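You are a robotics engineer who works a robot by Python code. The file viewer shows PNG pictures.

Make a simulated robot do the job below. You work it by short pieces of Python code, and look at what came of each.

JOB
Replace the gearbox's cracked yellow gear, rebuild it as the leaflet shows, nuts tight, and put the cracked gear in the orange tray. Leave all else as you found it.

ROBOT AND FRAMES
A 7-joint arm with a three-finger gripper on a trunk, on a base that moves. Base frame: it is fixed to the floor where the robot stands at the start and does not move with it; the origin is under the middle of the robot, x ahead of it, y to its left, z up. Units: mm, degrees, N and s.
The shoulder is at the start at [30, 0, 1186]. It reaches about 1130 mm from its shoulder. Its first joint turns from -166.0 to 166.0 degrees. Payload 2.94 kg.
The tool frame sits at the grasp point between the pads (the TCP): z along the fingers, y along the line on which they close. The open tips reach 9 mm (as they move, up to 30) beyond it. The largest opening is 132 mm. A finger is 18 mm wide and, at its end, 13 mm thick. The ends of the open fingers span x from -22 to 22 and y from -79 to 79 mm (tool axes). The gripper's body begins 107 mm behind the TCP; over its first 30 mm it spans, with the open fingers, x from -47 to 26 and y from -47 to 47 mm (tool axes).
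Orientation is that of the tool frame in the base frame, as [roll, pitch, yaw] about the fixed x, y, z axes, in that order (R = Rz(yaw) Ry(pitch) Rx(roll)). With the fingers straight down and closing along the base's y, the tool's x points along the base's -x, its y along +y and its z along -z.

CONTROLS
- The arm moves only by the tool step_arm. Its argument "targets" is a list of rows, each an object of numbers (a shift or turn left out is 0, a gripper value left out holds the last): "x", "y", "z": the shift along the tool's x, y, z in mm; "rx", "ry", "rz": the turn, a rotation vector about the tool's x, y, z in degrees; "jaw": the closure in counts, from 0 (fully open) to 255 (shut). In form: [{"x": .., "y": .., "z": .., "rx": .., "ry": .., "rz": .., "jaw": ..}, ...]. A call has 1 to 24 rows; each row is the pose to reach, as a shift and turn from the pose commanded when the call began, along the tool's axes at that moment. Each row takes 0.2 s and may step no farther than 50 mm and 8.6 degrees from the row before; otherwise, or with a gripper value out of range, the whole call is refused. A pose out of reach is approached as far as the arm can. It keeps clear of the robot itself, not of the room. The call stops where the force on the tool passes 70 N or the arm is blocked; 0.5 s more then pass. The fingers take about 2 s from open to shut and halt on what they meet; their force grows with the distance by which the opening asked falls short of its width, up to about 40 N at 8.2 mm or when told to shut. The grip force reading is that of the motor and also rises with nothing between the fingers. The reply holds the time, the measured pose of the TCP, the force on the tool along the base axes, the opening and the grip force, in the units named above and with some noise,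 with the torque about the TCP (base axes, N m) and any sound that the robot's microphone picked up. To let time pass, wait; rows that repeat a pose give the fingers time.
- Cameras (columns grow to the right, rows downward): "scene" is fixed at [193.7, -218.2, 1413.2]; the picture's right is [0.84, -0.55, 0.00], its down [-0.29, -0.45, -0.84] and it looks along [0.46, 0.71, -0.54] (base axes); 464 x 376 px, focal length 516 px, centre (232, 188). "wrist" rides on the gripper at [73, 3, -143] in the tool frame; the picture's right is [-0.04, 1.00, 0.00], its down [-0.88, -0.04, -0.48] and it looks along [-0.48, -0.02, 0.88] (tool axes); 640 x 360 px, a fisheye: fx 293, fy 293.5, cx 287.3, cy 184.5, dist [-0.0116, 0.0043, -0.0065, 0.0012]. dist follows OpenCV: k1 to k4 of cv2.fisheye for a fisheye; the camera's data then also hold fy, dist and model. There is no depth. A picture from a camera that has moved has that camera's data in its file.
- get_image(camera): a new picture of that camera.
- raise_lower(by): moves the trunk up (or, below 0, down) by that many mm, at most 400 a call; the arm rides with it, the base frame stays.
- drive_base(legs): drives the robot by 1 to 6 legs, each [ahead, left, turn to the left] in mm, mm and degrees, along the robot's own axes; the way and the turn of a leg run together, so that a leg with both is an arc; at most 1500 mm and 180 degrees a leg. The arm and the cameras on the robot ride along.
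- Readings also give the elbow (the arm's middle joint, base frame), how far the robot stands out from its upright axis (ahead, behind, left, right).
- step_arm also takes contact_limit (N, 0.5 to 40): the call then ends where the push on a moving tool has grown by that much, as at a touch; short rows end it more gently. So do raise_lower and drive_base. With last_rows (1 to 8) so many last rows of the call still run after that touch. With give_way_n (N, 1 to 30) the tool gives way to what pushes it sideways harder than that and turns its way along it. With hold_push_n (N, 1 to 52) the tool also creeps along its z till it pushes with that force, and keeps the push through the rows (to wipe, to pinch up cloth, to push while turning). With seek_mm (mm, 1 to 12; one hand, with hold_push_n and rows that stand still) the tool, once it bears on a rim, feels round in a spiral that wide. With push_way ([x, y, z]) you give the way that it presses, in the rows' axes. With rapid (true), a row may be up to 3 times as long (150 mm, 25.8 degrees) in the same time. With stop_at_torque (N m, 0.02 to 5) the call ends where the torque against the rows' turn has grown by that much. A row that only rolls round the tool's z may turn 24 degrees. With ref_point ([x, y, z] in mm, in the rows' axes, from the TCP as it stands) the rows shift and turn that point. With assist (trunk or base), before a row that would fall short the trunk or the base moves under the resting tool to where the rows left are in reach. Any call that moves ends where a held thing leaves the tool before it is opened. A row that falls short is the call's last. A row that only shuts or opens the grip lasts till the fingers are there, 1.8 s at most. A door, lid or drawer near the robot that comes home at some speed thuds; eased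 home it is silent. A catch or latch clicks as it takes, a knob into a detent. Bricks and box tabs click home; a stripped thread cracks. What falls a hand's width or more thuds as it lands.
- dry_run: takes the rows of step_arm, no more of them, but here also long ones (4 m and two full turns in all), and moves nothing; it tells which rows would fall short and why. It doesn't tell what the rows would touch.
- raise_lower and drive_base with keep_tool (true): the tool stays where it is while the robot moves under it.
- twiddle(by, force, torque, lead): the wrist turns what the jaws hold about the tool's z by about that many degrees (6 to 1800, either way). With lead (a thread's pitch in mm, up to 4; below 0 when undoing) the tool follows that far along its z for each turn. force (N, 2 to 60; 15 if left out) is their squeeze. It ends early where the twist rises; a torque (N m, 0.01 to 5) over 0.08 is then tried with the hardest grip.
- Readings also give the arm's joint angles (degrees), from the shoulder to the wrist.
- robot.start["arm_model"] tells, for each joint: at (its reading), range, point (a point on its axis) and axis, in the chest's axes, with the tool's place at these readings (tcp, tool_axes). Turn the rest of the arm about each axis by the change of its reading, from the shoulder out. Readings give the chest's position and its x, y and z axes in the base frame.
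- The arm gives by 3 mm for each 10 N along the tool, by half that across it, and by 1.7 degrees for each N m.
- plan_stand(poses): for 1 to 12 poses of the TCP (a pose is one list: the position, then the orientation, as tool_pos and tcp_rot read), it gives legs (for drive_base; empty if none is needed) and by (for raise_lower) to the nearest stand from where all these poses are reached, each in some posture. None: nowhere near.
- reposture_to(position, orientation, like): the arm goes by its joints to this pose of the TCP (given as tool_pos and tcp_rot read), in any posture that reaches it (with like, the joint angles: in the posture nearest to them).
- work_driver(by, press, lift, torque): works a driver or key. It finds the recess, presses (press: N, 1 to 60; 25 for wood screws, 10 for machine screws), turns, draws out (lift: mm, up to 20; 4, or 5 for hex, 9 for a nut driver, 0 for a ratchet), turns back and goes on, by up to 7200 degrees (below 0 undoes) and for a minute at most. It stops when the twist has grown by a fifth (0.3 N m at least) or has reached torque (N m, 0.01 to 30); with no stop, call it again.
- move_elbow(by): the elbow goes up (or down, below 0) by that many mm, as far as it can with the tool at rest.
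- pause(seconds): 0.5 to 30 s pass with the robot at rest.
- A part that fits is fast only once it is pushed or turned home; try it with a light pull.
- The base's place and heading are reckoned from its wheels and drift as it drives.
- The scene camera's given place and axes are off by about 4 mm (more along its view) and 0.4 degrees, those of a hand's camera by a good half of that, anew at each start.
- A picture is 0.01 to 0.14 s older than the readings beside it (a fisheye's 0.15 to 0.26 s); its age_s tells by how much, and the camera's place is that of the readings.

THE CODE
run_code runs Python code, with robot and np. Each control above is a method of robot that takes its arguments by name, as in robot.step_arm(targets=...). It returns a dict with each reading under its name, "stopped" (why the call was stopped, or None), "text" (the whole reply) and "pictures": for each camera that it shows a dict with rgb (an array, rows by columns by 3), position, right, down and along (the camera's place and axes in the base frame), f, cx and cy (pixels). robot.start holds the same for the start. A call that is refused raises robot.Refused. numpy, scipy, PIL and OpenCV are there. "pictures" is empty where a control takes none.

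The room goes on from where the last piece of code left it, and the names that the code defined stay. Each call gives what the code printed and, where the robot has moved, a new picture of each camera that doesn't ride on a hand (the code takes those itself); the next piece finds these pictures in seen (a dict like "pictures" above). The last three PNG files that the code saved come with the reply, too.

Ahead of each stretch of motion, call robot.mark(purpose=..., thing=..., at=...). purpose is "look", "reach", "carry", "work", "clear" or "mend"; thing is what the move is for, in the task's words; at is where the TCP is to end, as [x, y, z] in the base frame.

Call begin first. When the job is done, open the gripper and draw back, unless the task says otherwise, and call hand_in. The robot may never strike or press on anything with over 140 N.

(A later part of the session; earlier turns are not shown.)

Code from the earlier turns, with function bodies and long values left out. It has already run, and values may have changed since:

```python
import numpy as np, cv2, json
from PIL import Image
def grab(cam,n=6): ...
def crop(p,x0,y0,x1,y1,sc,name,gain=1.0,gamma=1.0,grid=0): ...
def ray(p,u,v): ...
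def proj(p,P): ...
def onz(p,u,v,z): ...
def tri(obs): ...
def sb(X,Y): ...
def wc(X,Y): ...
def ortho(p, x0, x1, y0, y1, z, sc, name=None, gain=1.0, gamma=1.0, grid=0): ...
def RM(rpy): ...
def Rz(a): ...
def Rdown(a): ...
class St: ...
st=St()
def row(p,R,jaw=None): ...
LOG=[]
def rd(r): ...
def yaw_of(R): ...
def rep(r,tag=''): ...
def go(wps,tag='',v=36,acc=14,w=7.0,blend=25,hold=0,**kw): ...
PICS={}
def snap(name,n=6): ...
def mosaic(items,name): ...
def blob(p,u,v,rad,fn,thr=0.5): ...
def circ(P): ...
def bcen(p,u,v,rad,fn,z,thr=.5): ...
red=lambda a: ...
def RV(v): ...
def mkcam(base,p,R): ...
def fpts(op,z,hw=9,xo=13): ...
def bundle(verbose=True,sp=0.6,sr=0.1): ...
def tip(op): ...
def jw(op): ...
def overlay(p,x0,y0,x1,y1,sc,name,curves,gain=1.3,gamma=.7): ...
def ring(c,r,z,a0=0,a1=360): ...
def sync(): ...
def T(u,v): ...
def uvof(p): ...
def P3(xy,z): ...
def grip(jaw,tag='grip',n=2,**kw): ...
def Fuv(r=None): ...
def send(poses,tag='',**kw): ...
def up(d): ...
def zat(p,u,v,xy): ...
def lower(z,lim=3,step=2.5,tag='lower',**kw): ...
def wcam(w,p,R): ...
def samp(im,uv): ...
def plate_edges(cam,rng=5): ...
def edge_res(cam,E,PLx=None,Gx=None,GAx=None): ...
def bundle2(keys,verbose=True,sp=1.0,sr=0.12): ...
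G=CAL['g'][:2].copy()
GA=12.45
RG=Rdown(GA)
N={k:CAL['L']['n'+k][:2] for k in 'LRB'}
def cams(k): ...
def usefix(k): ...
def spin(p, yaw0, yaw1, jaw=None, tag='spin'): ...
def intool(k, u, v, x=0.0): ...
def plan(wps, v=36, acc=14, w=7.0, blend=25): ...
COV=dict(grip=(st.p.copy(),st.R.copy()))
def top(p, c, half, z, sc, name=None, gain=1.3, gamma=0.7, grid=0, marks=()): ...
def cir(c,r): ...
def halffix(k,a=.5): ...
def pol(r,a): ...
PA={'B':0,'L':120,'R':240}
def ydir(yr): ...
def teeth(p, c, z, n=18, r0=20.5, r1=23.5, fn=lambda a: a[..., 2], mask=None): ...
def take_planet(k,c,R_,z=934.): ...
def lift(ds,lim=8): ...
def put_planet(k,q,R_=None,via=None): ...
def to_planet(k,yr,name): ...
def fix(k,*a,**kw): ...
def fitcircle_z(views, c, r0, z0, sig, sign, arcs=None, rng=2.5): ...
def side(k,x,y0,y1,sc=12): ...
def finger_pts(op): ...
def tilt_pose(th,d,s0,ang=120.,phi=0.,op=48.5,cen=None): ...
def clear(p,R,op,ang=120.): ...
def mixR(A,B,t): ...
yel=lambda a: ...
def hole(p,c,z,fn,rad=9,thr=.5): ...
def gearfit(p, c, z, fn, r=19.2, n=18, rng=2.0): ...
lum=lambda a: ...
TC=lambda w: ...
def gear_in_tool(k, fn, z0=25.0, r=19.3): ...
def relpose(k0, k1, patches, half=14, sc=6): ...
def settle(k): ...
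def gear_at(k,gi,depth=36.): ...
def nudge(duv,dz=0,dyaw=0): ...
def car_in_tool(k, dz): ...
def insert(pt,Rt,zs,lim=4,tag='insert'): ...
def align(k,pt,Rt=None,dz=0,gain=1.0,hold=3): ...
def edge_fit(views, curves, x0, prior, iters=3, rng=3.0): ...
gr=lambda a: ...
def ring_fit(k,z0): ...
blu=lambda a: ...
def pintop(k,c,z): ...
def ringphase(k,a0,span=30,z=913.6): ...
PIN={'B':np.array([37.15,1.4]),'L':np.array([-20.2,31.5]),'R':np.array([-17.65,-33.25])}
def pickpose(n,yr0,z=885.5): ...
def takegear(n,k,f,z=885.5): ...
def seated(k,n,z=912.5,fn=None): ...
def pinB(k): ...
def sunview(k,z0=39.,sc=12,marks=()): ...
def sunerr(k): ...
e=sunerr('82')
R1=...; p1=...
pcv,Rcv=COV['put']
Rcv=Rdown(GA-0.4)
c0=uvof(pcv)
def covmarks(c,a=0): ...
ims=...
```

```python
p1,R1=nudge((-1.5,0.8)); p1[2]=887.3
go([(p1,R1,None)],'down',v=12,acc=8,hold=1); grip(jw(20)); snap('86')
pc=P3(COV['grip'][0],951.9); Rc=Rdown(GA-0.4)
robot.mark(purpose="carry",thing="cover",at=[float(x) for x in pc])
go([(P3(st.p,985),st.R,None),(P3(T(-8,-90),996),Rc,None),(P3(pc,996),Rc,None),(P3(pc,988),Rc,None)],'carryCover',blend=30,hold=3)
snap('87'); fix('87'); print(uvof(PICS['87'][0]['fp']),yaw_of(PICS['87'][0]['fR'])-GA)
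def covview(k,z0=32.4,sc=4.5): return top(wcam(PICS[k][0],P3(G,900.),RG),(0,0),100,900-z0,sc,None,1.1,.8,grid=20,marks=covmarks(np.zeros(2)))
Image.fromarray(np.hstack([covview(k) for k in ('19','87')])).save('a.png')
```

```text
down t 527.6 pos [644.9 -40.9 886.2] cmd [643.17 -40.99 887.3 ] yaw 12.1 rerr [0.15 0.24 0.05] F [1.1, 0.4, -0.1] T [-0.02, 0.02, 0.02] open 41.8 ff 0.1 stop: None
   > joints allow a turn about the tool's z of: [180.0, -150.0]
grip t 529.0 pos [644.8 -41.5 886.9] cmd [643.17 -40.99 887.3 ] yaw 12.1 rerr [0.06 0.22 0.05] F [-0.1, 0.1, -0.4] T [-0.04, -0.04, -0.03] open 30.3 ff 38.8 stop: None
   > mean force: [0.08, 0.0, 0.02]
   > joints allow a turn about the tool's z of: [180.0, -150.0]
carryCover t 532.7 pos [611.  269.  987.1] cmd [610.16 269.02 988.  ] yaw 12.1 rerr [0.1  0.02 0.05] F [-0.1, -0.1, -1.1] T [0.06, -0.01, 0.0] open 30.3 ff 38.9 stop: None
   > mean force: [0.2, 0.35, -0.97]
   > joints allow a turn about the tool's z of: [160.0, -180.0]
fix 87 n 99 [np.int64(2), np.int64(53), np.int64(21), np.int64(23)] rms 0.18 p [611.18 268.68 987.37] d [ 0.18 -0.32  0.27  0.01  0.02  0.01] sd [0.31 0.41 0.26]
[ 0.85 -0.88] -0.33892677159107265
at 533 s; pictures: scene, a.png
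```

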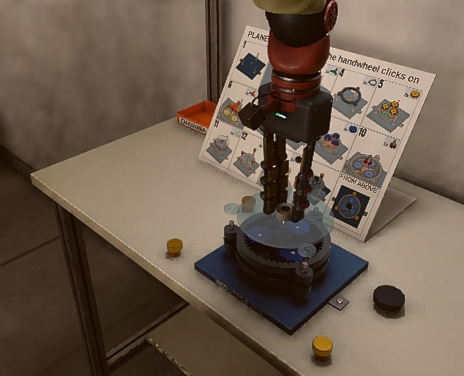

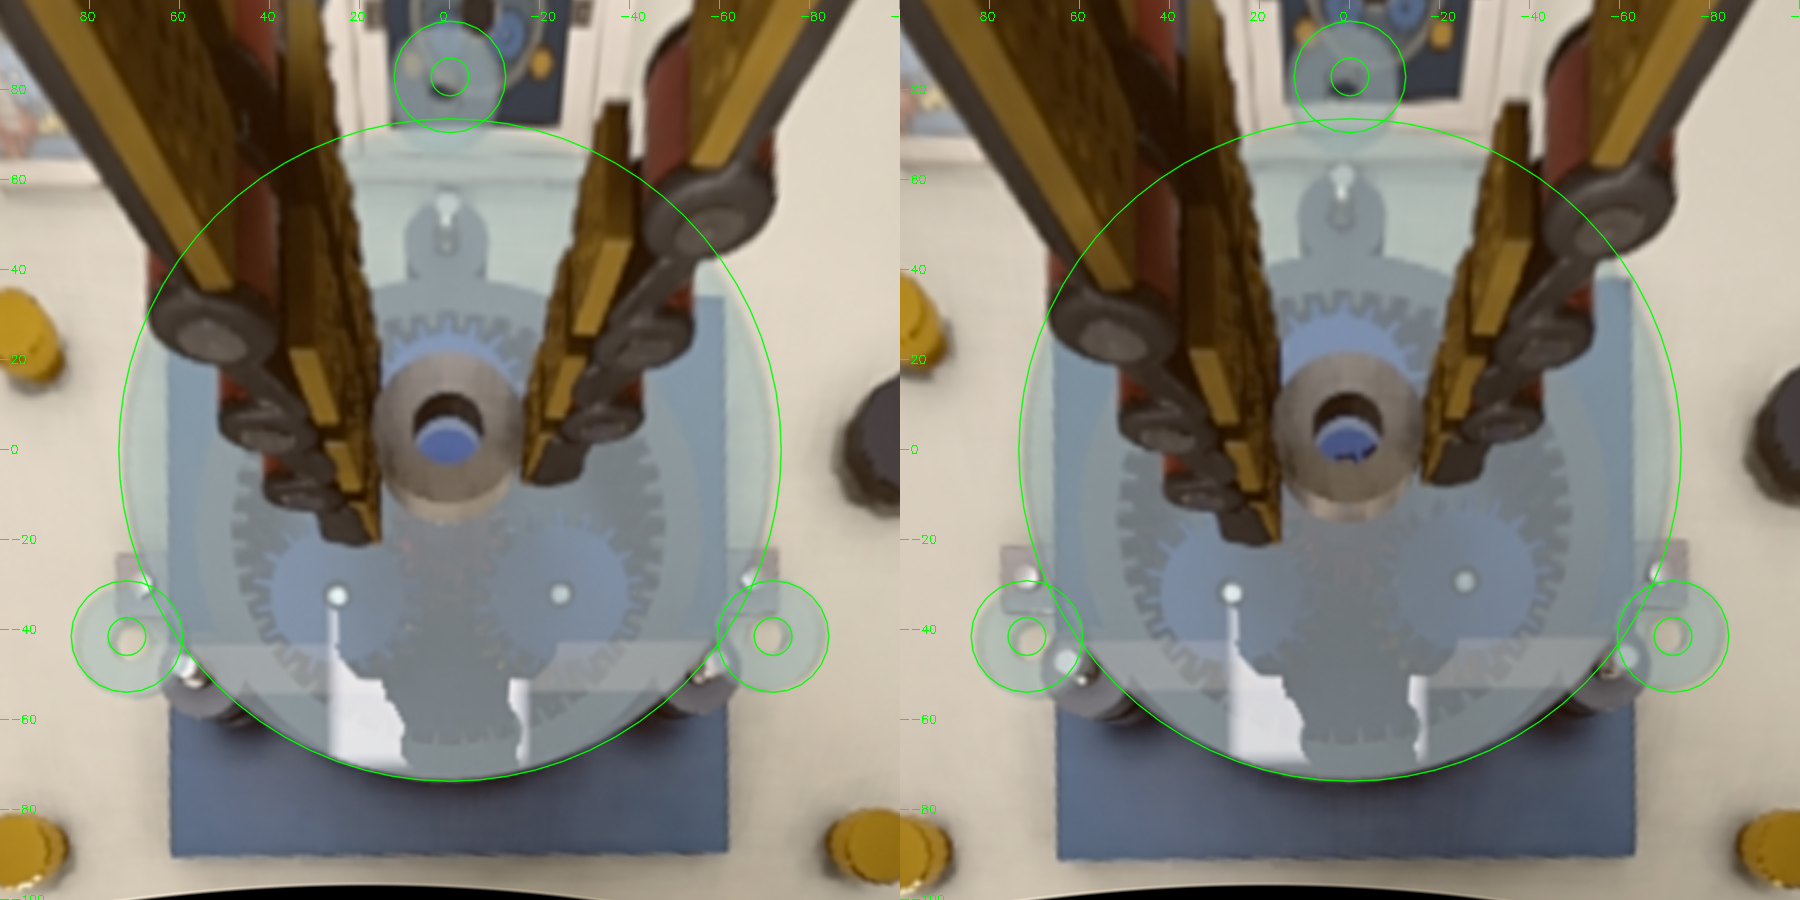

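```python
def inhand_shift(k0,k1,pts,z0,h=15,sc=8):
    out=[]
    for c in pts:
        A=top(wcam(PICS[k0][0],P3(G,900.),RG),c,h,900-z0,sc,None,1,.8).astype(np.float32); B=top(wcam(PICS[k1][0],P3(G,900.),RG),c,h+3,900-z0,sc,None,1,.8).astype(np.float32)
        m=cv2.matchTemplate(B,A,cv2.TM_CCOEFF_NORMED); _,mx,_,(j,i)=cv2.minMaxLoc(m); out.append((3-i/sc,3-j/sc,round(mx,2)))
    return out
print(inhand_shift('20','86',[pol(82.9,PA[n]) for n in 'BLR']+[np.array([4,0.])],32.4))
print(inhand_shift('19','87',[pol(82.9,PA[n]) for n in 'LR'],32.4,h=6),inhand_shift('19','87',[np.array([6,0.])],32.4))
mk=[np.array([pol(6.8,b) for b in range(0,361,10)])]
ims=[top(cams(k)[0],(0,0),14,937,14,None,1.5,.7,grid=5,marks=mk) for k in ('17','21','84')]
Image.fromarray(np.hstack(ims)).save('a.png')
for k in ('17','18','21','84','87'):
    print(k,uvof(PICS[k][0]['fp']),[pintop(k,uvof(N[n]),928)[0]-pol(82.9,PA[n]) for n in 'LR'])
```

```text
[(0.375, 0.25, 0.99), (0.125, -0.25, 0.98), (0.25, 0.125, 0.97), (0.0, 0.0, 0.99)]
[(0.25, -0.125, 0.74), (0.625, -0.125, 0.91)] [(0.125, 0.0, 0.97)]
17 [-1.02  1.3 ] [array([0.11, 0.01]), array([ 0.12, -0.1 ])]
18 [-0.09 -0.33] [array([ 0.06, -0.03]), array([ 0.04, -0.21])]
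21 [-2.19 -0.41] [array([-0.06,  0.08]), array([ 0.04, -0.15])]
84 [0.62 1.2 ] [array([-0.14,  0.2 ]), array([-0.02,  0.  ])]
87 [ 0.85 -0.88] [array([-0.21,  0.11]), array([ 0.21, -0.21])]
at 533 s; pictures: a.png
```

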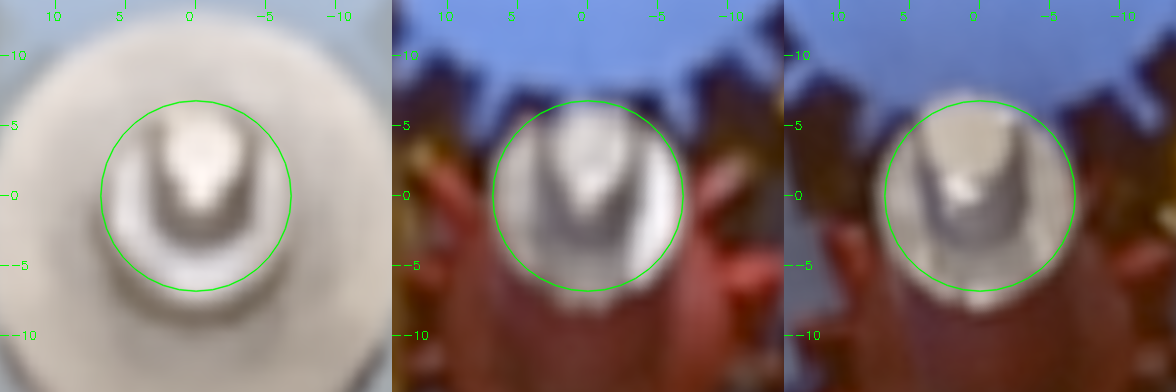

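```python
tg=np.array([0.1,-0.2])
p1,R1=nudge((tg-uvof(PICS['87'][0]['fp']))*.9,-10,-0.12)
go([(p1,R1,None)],'align',v=8,acc=8,hold=3); snap('88'); fix('88'); e=tg-uvof(PICS['88'][0]['fp']); print(e,yaw_of(PICS['88'][0]['fR'])-GA)
if np.hypot(*e)<1.2:
    p1,R1=nudge(e*.7)
    insert(p1,R1,[976,974,972,969,966.5,964.5,962,959,956.5,954.5,952.5,951,950],lim=4)
    settle('89'); print(Fuv(),uvof(PICS['89'][0]['fp']))
    crop(PICS['89'][0],130,20,450,300,4,'a.png',1.2,.8)
```

```text
align t 534.0 pos [611.3 268.6 978.6] cmd [609.37 269.47 978.  ] yaw 12.1 rerr [0.1  0.02 0.17] F [-0.5, -0.6, -0.8] T [-0.03, 0.0, 0.0] open 30.3 ff 39.0 stop: None
   > mean force: [-0.1, -0.25, -1.46]
   > joints allow a turn about the tool's z of: [160.0, -180.0]
fix 88 n 124 [np.int64(0), np.int64(63), np.int64(31), np.int64(30)] rms 0.16 p [610.57 268.92 977.71] d [-0.73  0.32 -0.89  0.02  0.04 -0.02] sd [0.28 0.4  0.21]
[-0.2   0.31] -0.3682134030937494
insert t 535.4 pos [610.1 269.3 975.4] cmd [609.18 269.66 975.4 ] yaw 12.1 rerr [0.1  0.02 0.17] F [-0.4, 0.2, -1.0] T [-0.02, -0.02, -0.04] open 30.3 ff 39.0 stop: stopped in row 4: the force on the tool changed by as much as was asked; the commanded pose now lies on the row's line, as far along as the tool got
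   > joints allow a turn about the tool's z of: [160.0, -180.0]
   > stopped in row 4: the force on the tool changed by as much as was asked; the commanded pose now lies on the row's line, as far along as the tool got
fix 89 n 135 [np.int64(0), np.int64(62), np.int64(33), np.int64(40)] rms 0.18 p [610.24 269.46 975.09] d [ 0.24  0.16 -0.31  0.01  0.01 -0.01] sd [0.27 0.39 0.2 ]
[ 0.17 -0.33 -0.21] [0.09 0.08]
at 536 s; pictures: scene, a.png
```

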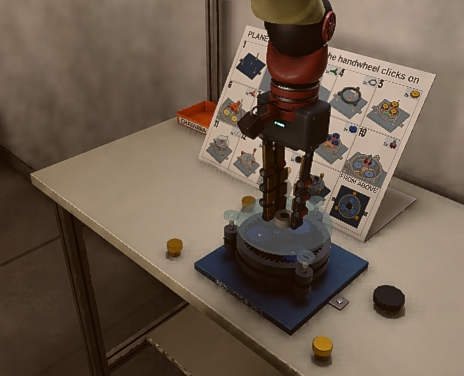

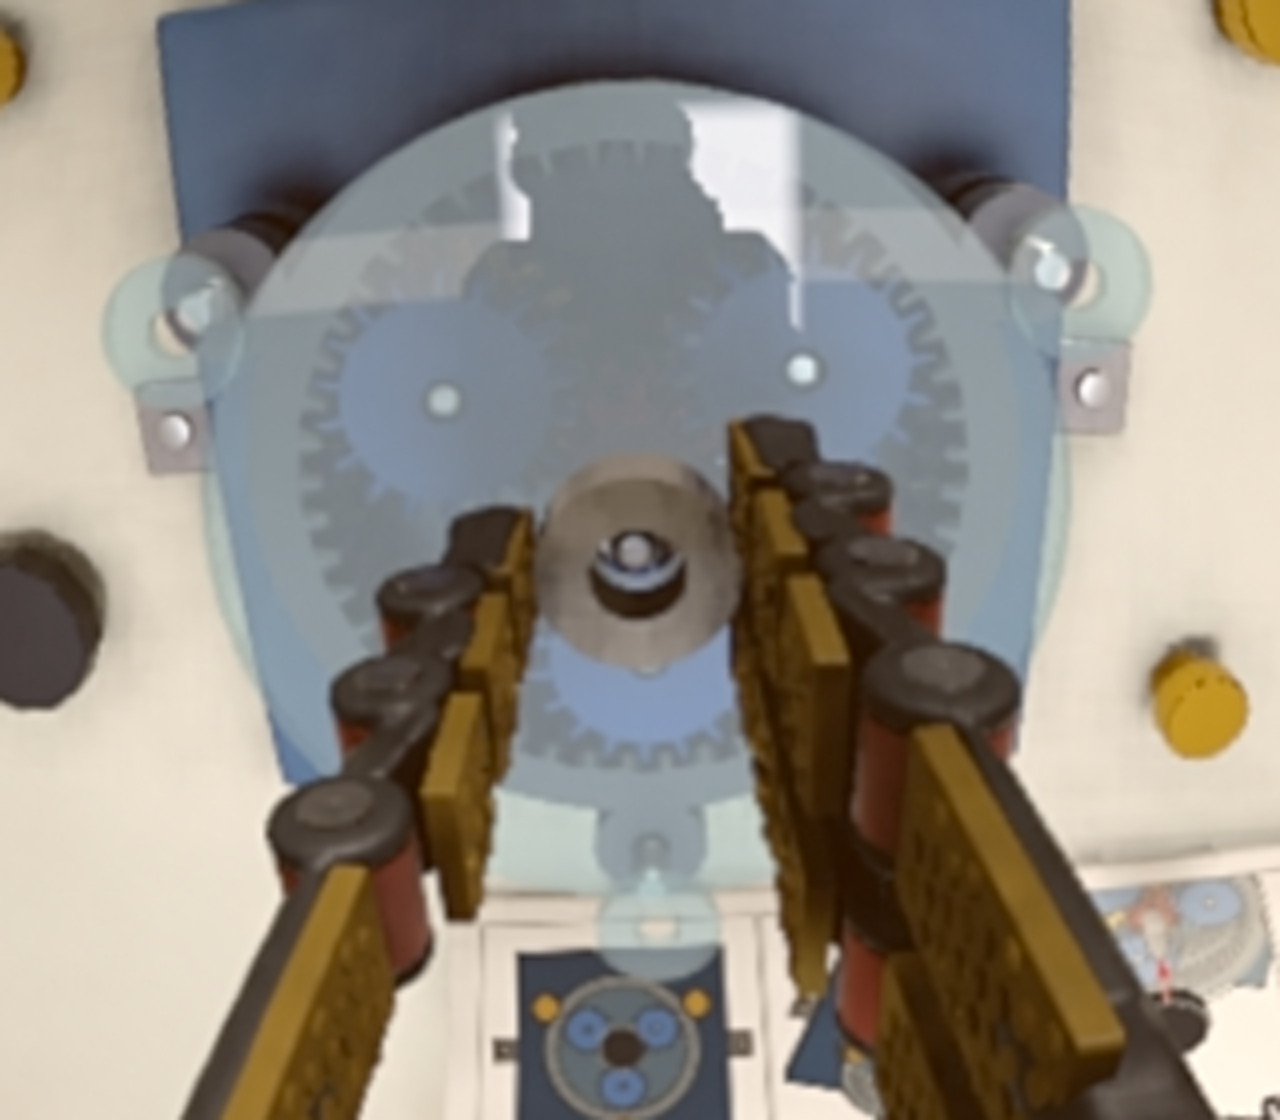

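```python
def circs(rs,c=(0,0)): return [np.array([np.array(c)+pol(r,b) for b in range(0,361,10)]) for r in rs]
rows_=[]
for k in ('18','88','89'):
    w=cams(k)[0]; zt=PICS[k][0]['fp'][2]
    rows_.append(np.hstack([top(w,(0,0),18,zt-21.9,12,None,1.5,.7,grid=5,marks=circs([7.3,15.6])),top(w,(0,0),18,945,12,None,1.5,.7,grid=5,marks=circs([2.5,3.75])),top(w,(0,0),18,zt-32.6,12,None,1.5,.7,grid=5,marks=circs([7.3]))]))
Image.fromarray(np.vstack(rows_)).save('a.png')
for k in ('17','18','21','84','88','89'): print(k,pintop(k,np.zeros(2),945)[:2])
print(LOG[-2]['ft_force'],LOG[-2]['ft_torque'],LOG[-1]['mean force'],LOG[-1]['ft_torque'])
```

```text
17 (array([-0.23, -0.33]), np.float32(1.914083))
18 (array([ 0.59, -0.17]), np.float32(2.5164082))
21 (array([-0.29, -0.17]), np.float32(1.5812664))
84 (array([6.77, 4.01]), np.float32(3.7117577))
88 (array([0.61, 0.09]), np.float32(1.2322998))
89 (array([-0.35,  0.28]), np.float32(1.914083))
[-0.4, 0.2, -1.0] [-0.02, -0.02, -0.04] [0.24, -0.29, -0.21] [0.0, 0.02, 0.0]
at 536 s; pictures: a.png
```

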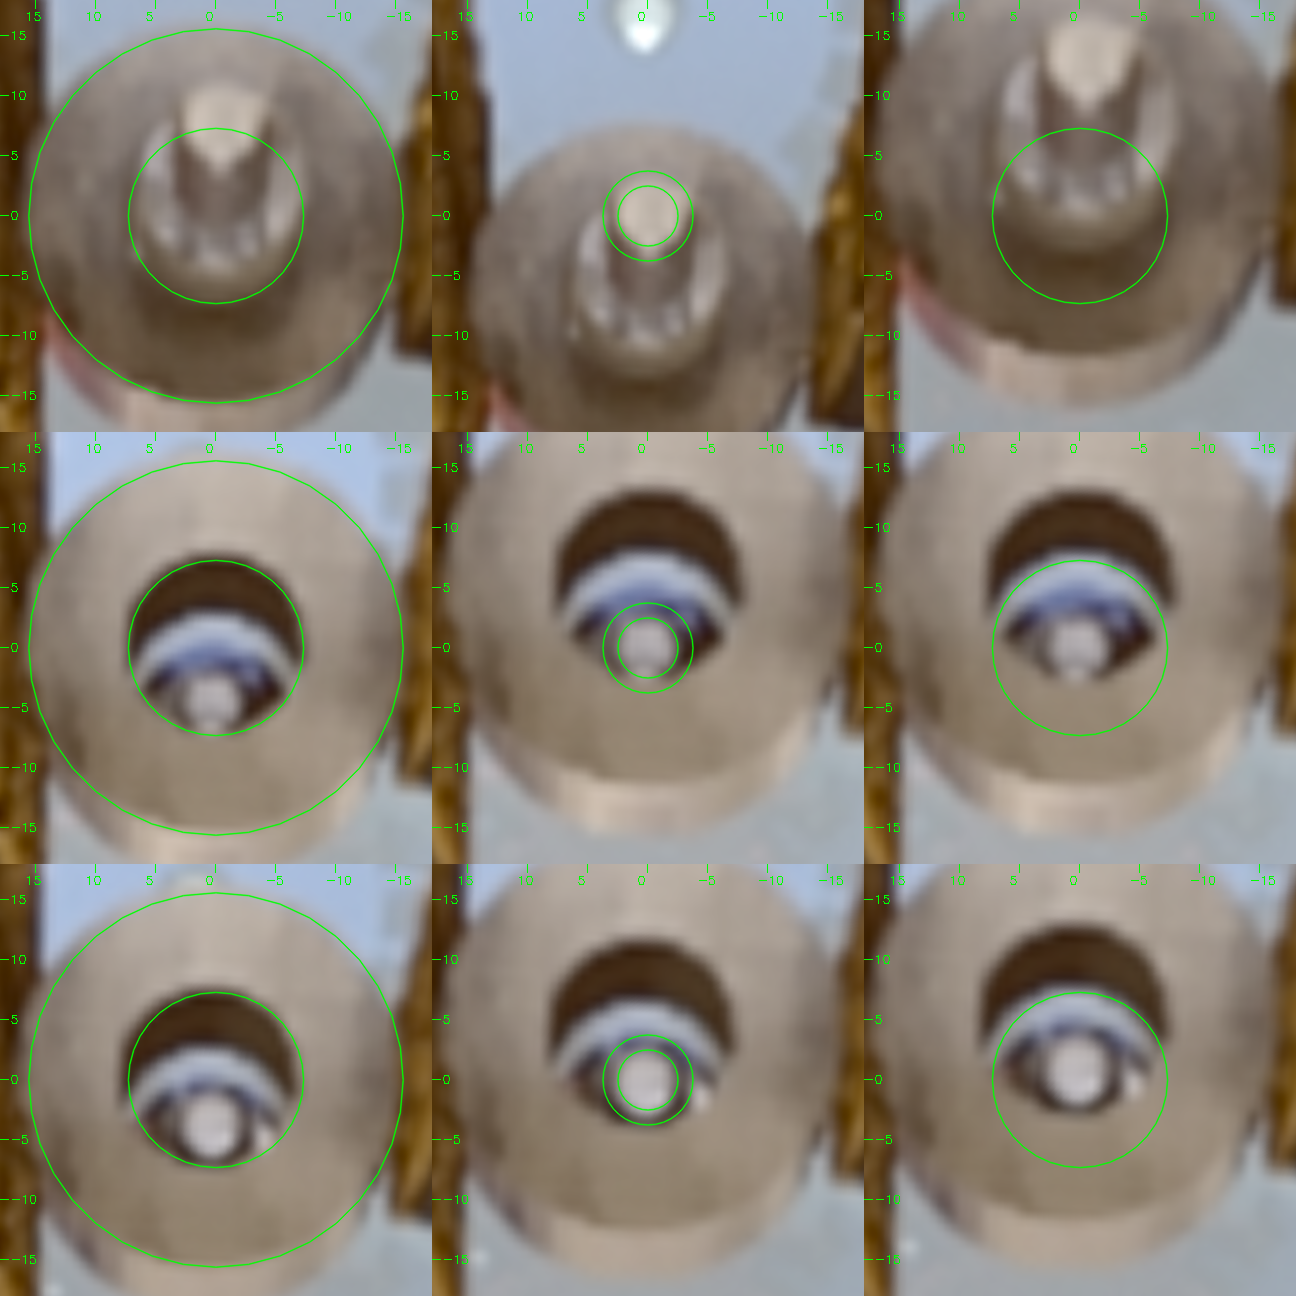

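```python
p1,R1=nudge((-0.5,-0.3),0.8,-0.1)
send([(p1,R1,None)]*3,'centre'); snap('90'); fix('90'); print(uvof(PICS['90'][0]['fp']),yaw_of(PICS['90'][0]['fR'])-GA)
insert(st.p,st.R,[974.5,972.5,969.5,967,965,962.5,959.5,956.5,954.5,952.5,951,950],lim=4)
settle('91'); print(Fuv(),uvof(PICS['91'][0]['fp']),yaw_of(PICS['91'][0]['fR'])-GA)
crop(PICS['91'][0],130,20,450,300,4,'a.png',1.2,.8)
```

```text
centre t 536.7 pos [609.7 269.  974.2] cmd [608.76 269.26 976.2 ] yaw 12.2 rerr [0.1  0.02 0.37] F [-0.5, -0.5, -1.8] T [0.01, -0.03, -0.02] open 30.3 ff 38.5 stop: None
   > mean force: [0.31, -0.15, -0.97]
   > joints allow a turn about the tool's z of: [160.0, -180.0]
fix 90 n 125 [np.int64(0), np.int64(51), np.int64(34), np.int64(40)] rms 0.17 p [609.35 269.39 975.96] d [-0.35  0.39  1.76  0.02  0.02 -0.12] sd [0.27 0.39 0.2 ]
[-0.79  0.21] -0.36500325418394297
insert t 539.6 pos [610.2 268.4 953. ] cmd [608.76 269.26 953.  ] yaw 11.9 rerr [ 0.02 -0.1   0.07] F [-1.2, -0.3, -0.3] T [-0.01, 0.11, -0.03] open 30.3 ff 39.0 stop: stopped in row 12: the force on the tool changed by as much as was asked; the commanded pose now lies on the row's line, as far along as the tool got
   > joints allow a turn about the tool's z of: [160.0, -180.0]
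   > stopped in row 12: the force on the tool changed by as much as was asked; the commanded pose now lies on the row's line, as far along as the tool got
fix 91 n 135 [np.int64(0), np.int64(53), np.int64(41), np.int64(41)] rms 0.12 p [609.82 268.98 953.56] d [-0.38  0.58  0.46  0.03 -0.01  0.02] sd [0.21 0.35 0.16]
[-0.07 -0.35 -0.5 ] [-0.43 -0.29] -0.5305550123869782
at 540 s; pictures: scene, a.png
```

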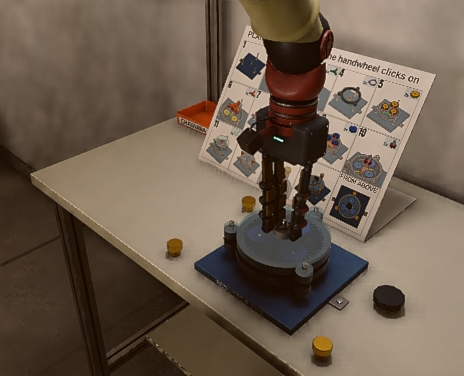

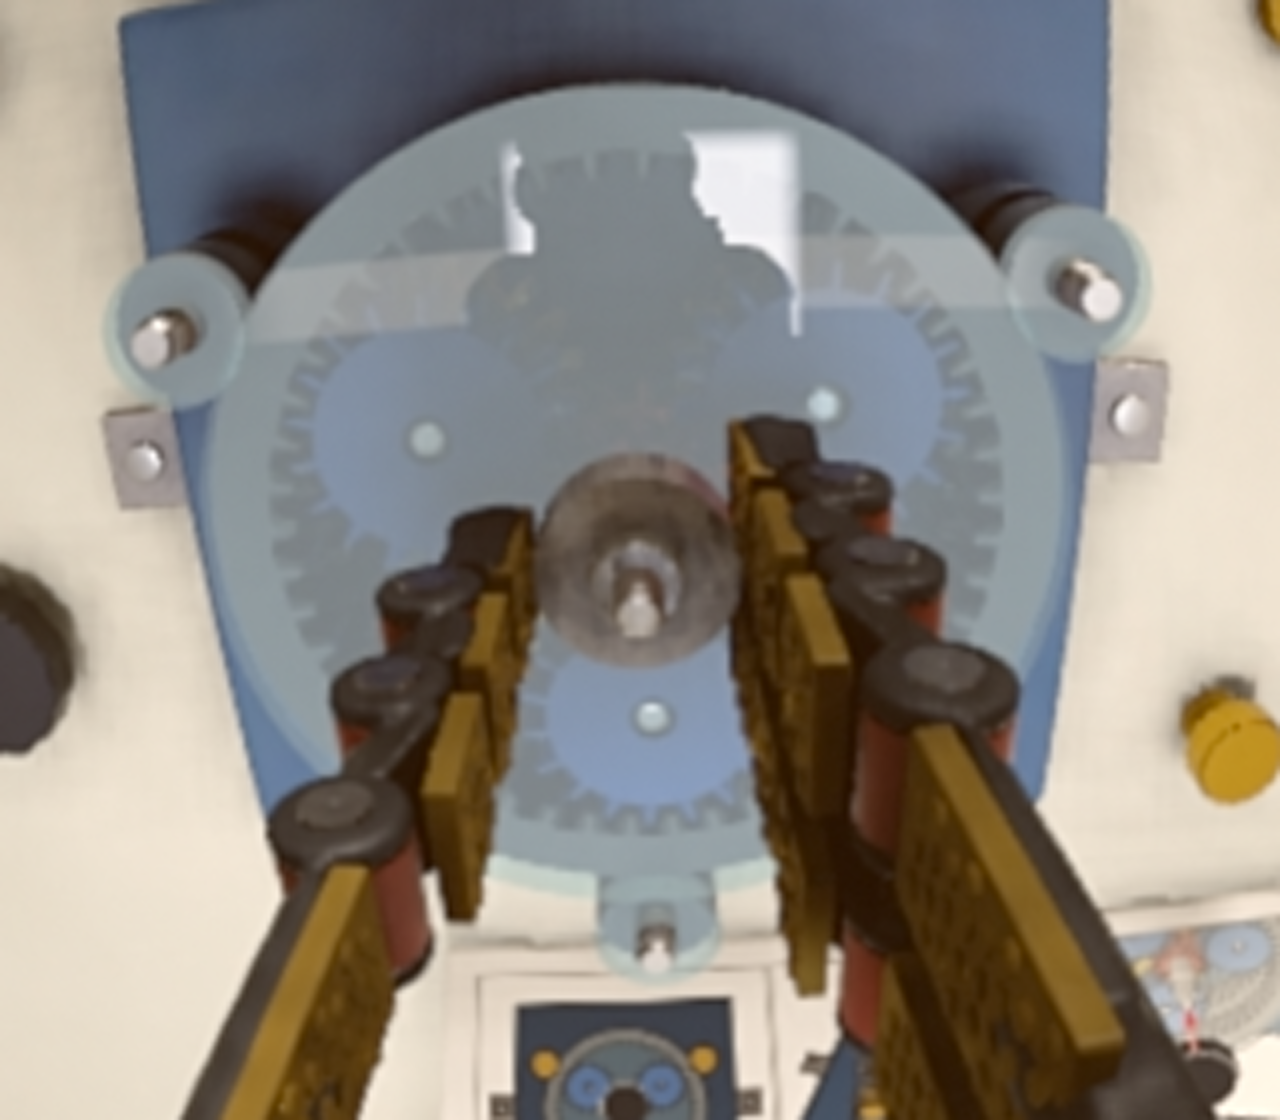

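```python
rows_=[]
for k,dz in (('18',dict(B=0,L=0,R=0)),('91',dict(B=2.8,L=.8,R=.8))):
    w=cams(k)[0]
    rows_.append(np.hstack([top(w,pol(82.9,PA[n]),16,918.8+dz[n],15,None,1.1,.9,grid=5,marks=circs([4.2,12.4],pol(82.9,PA[n]))) for n in 'LBR']))
Image.fromarray(np.vstack(rows_)).save('a.png')
s=cams('91')[1]; c=proj(s,np.array([P3(G,915)]))[0]; x0,y0=int(c[0]-65),int(c[1]-45)
Image.fromarray(np.vstack([crop(PICS[k][1],x0,y0,x0+130,y0+85,8,'t.png',1.6,.6) for k in ('18','91')])).save('b.png')
```

```text
at 540 s; pictures: a.png, t.png, b.png
```

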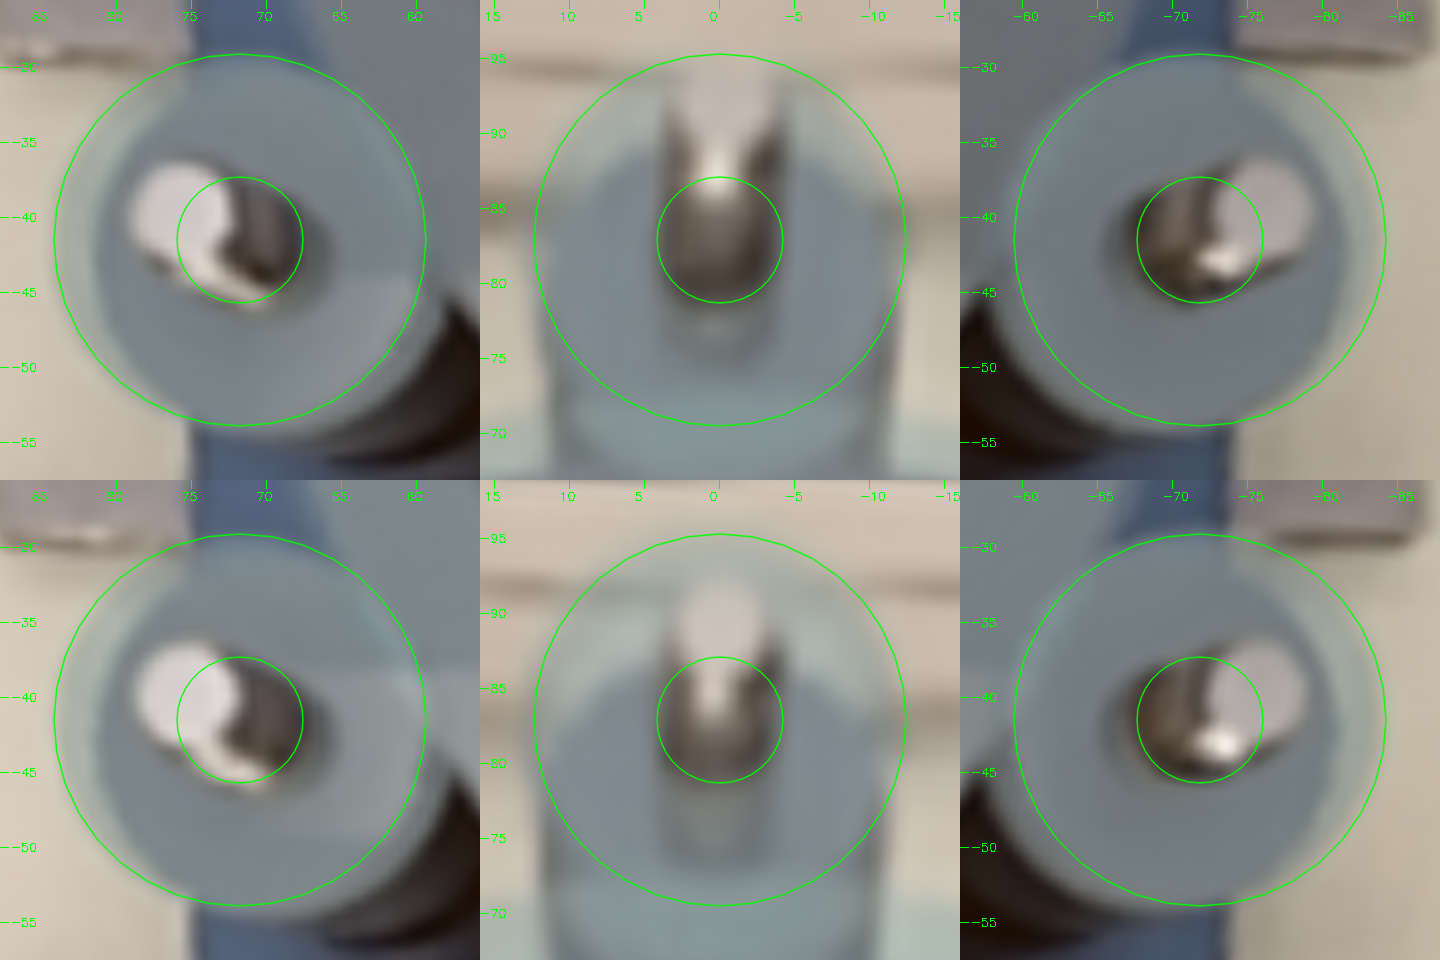

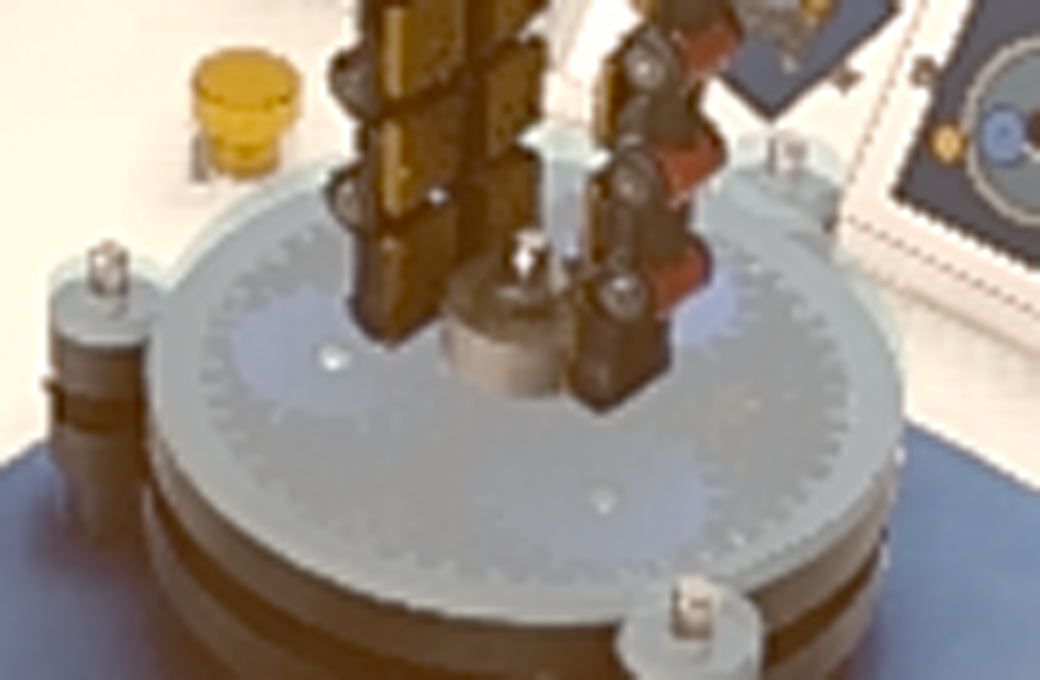

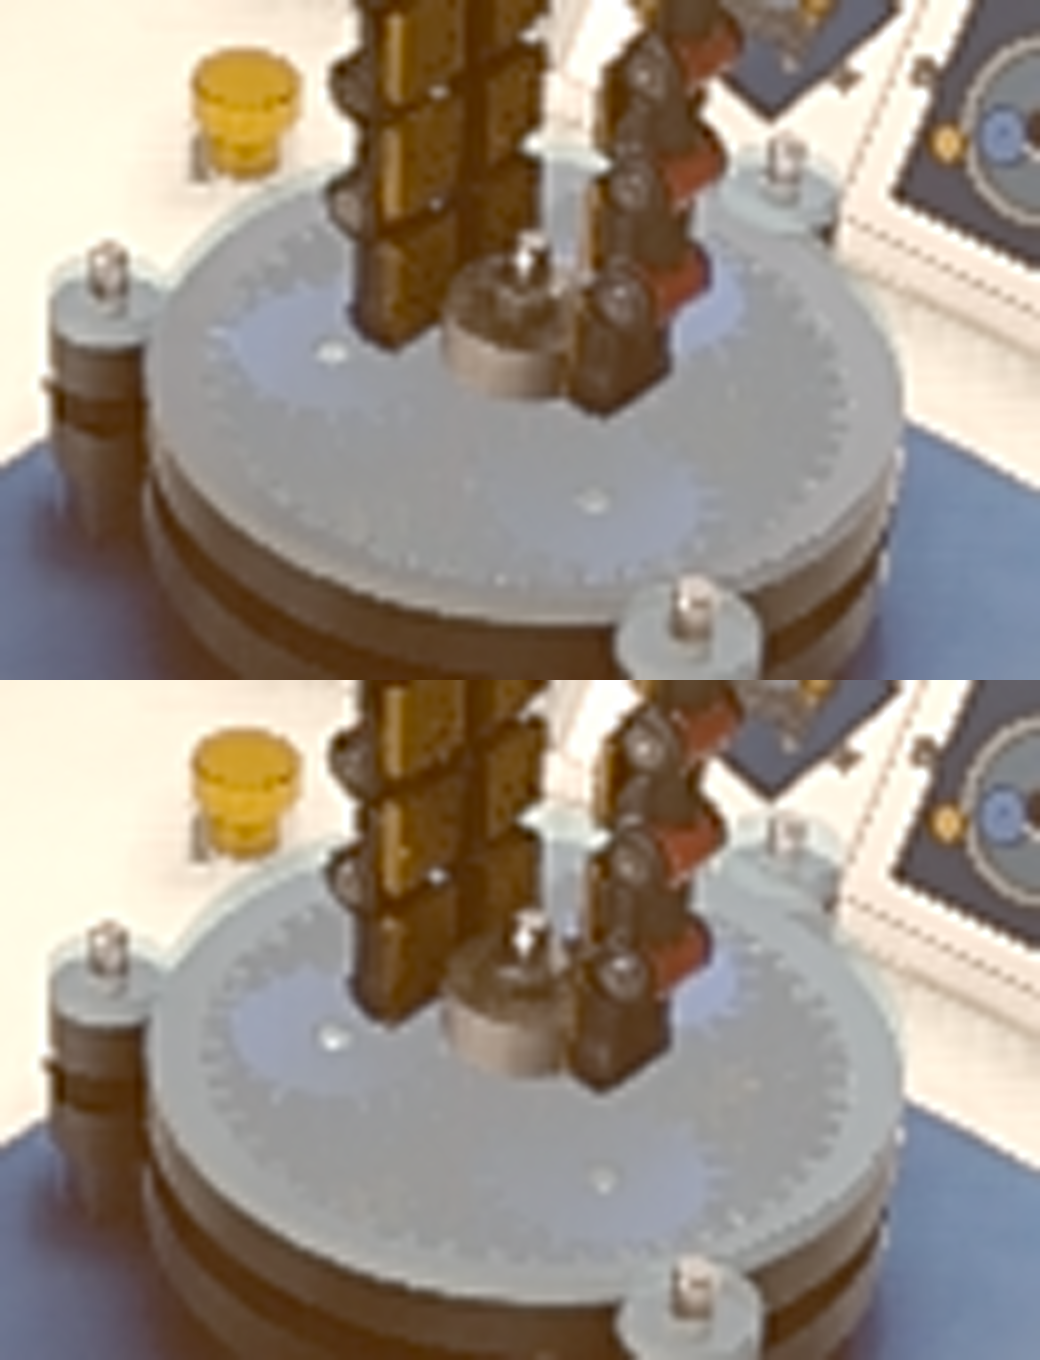

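```python
robot.mark(purpose="work",thing="cover",at=[609.8,269.0,951.9])
p1,R1=nudge((-0.2,0.1),0,0.33)
send([(p1,R1,None)]*7,'press',hold_push_n=5)
snap('92'); fix('92'); print(Fuv(),uvof(PICS['92'][0]['fp']),yaw_of(PICS['92'][0]['fR'])-GA)
def earview(ks,name):
    Image.fromarray(np.vstack([np.hstack([top(cams(k)[0],pol(82.9,PA[n]),16,918.8,12,None,1.1,.9,grid=5,marks=circs([4.2,12.4],pol(82.9,PA[n]))) for n in 'LBR']) for k in ks])).save(name)
earview(['18','91','92'],'a.png')
```

```text
press t 541.7 pos [610.4 269.9 951.9] cmd [608.54 269.31 951.9 ] yaw 11.9 rerr [ 0.26 -0.25 -0.26] F [1.5, -0.7, 3.1] T [-0.02, 0.1, -0.08] open 30.3 ff 39.1 stop: None
   > mean force: [0.96, -1.39, 3.18]
   > joints allow a turn about the tool's z of: [160.0, -180.0]
fix 92 n 131 [np.int64(0), np.int64(49), np.int64(41), np.int64(41)] rms 0.13 p [609.56 268.7  952.11] d [-0.84 -1.2   0.21 -0.01 -0.01 -0.02] sd [0.21 0.34 0.16]
[ 0.64 -1.56  3.18] [-0.74 -0.51] -0.5699140673081189
at 542 s; pictures: scene, a.png
```

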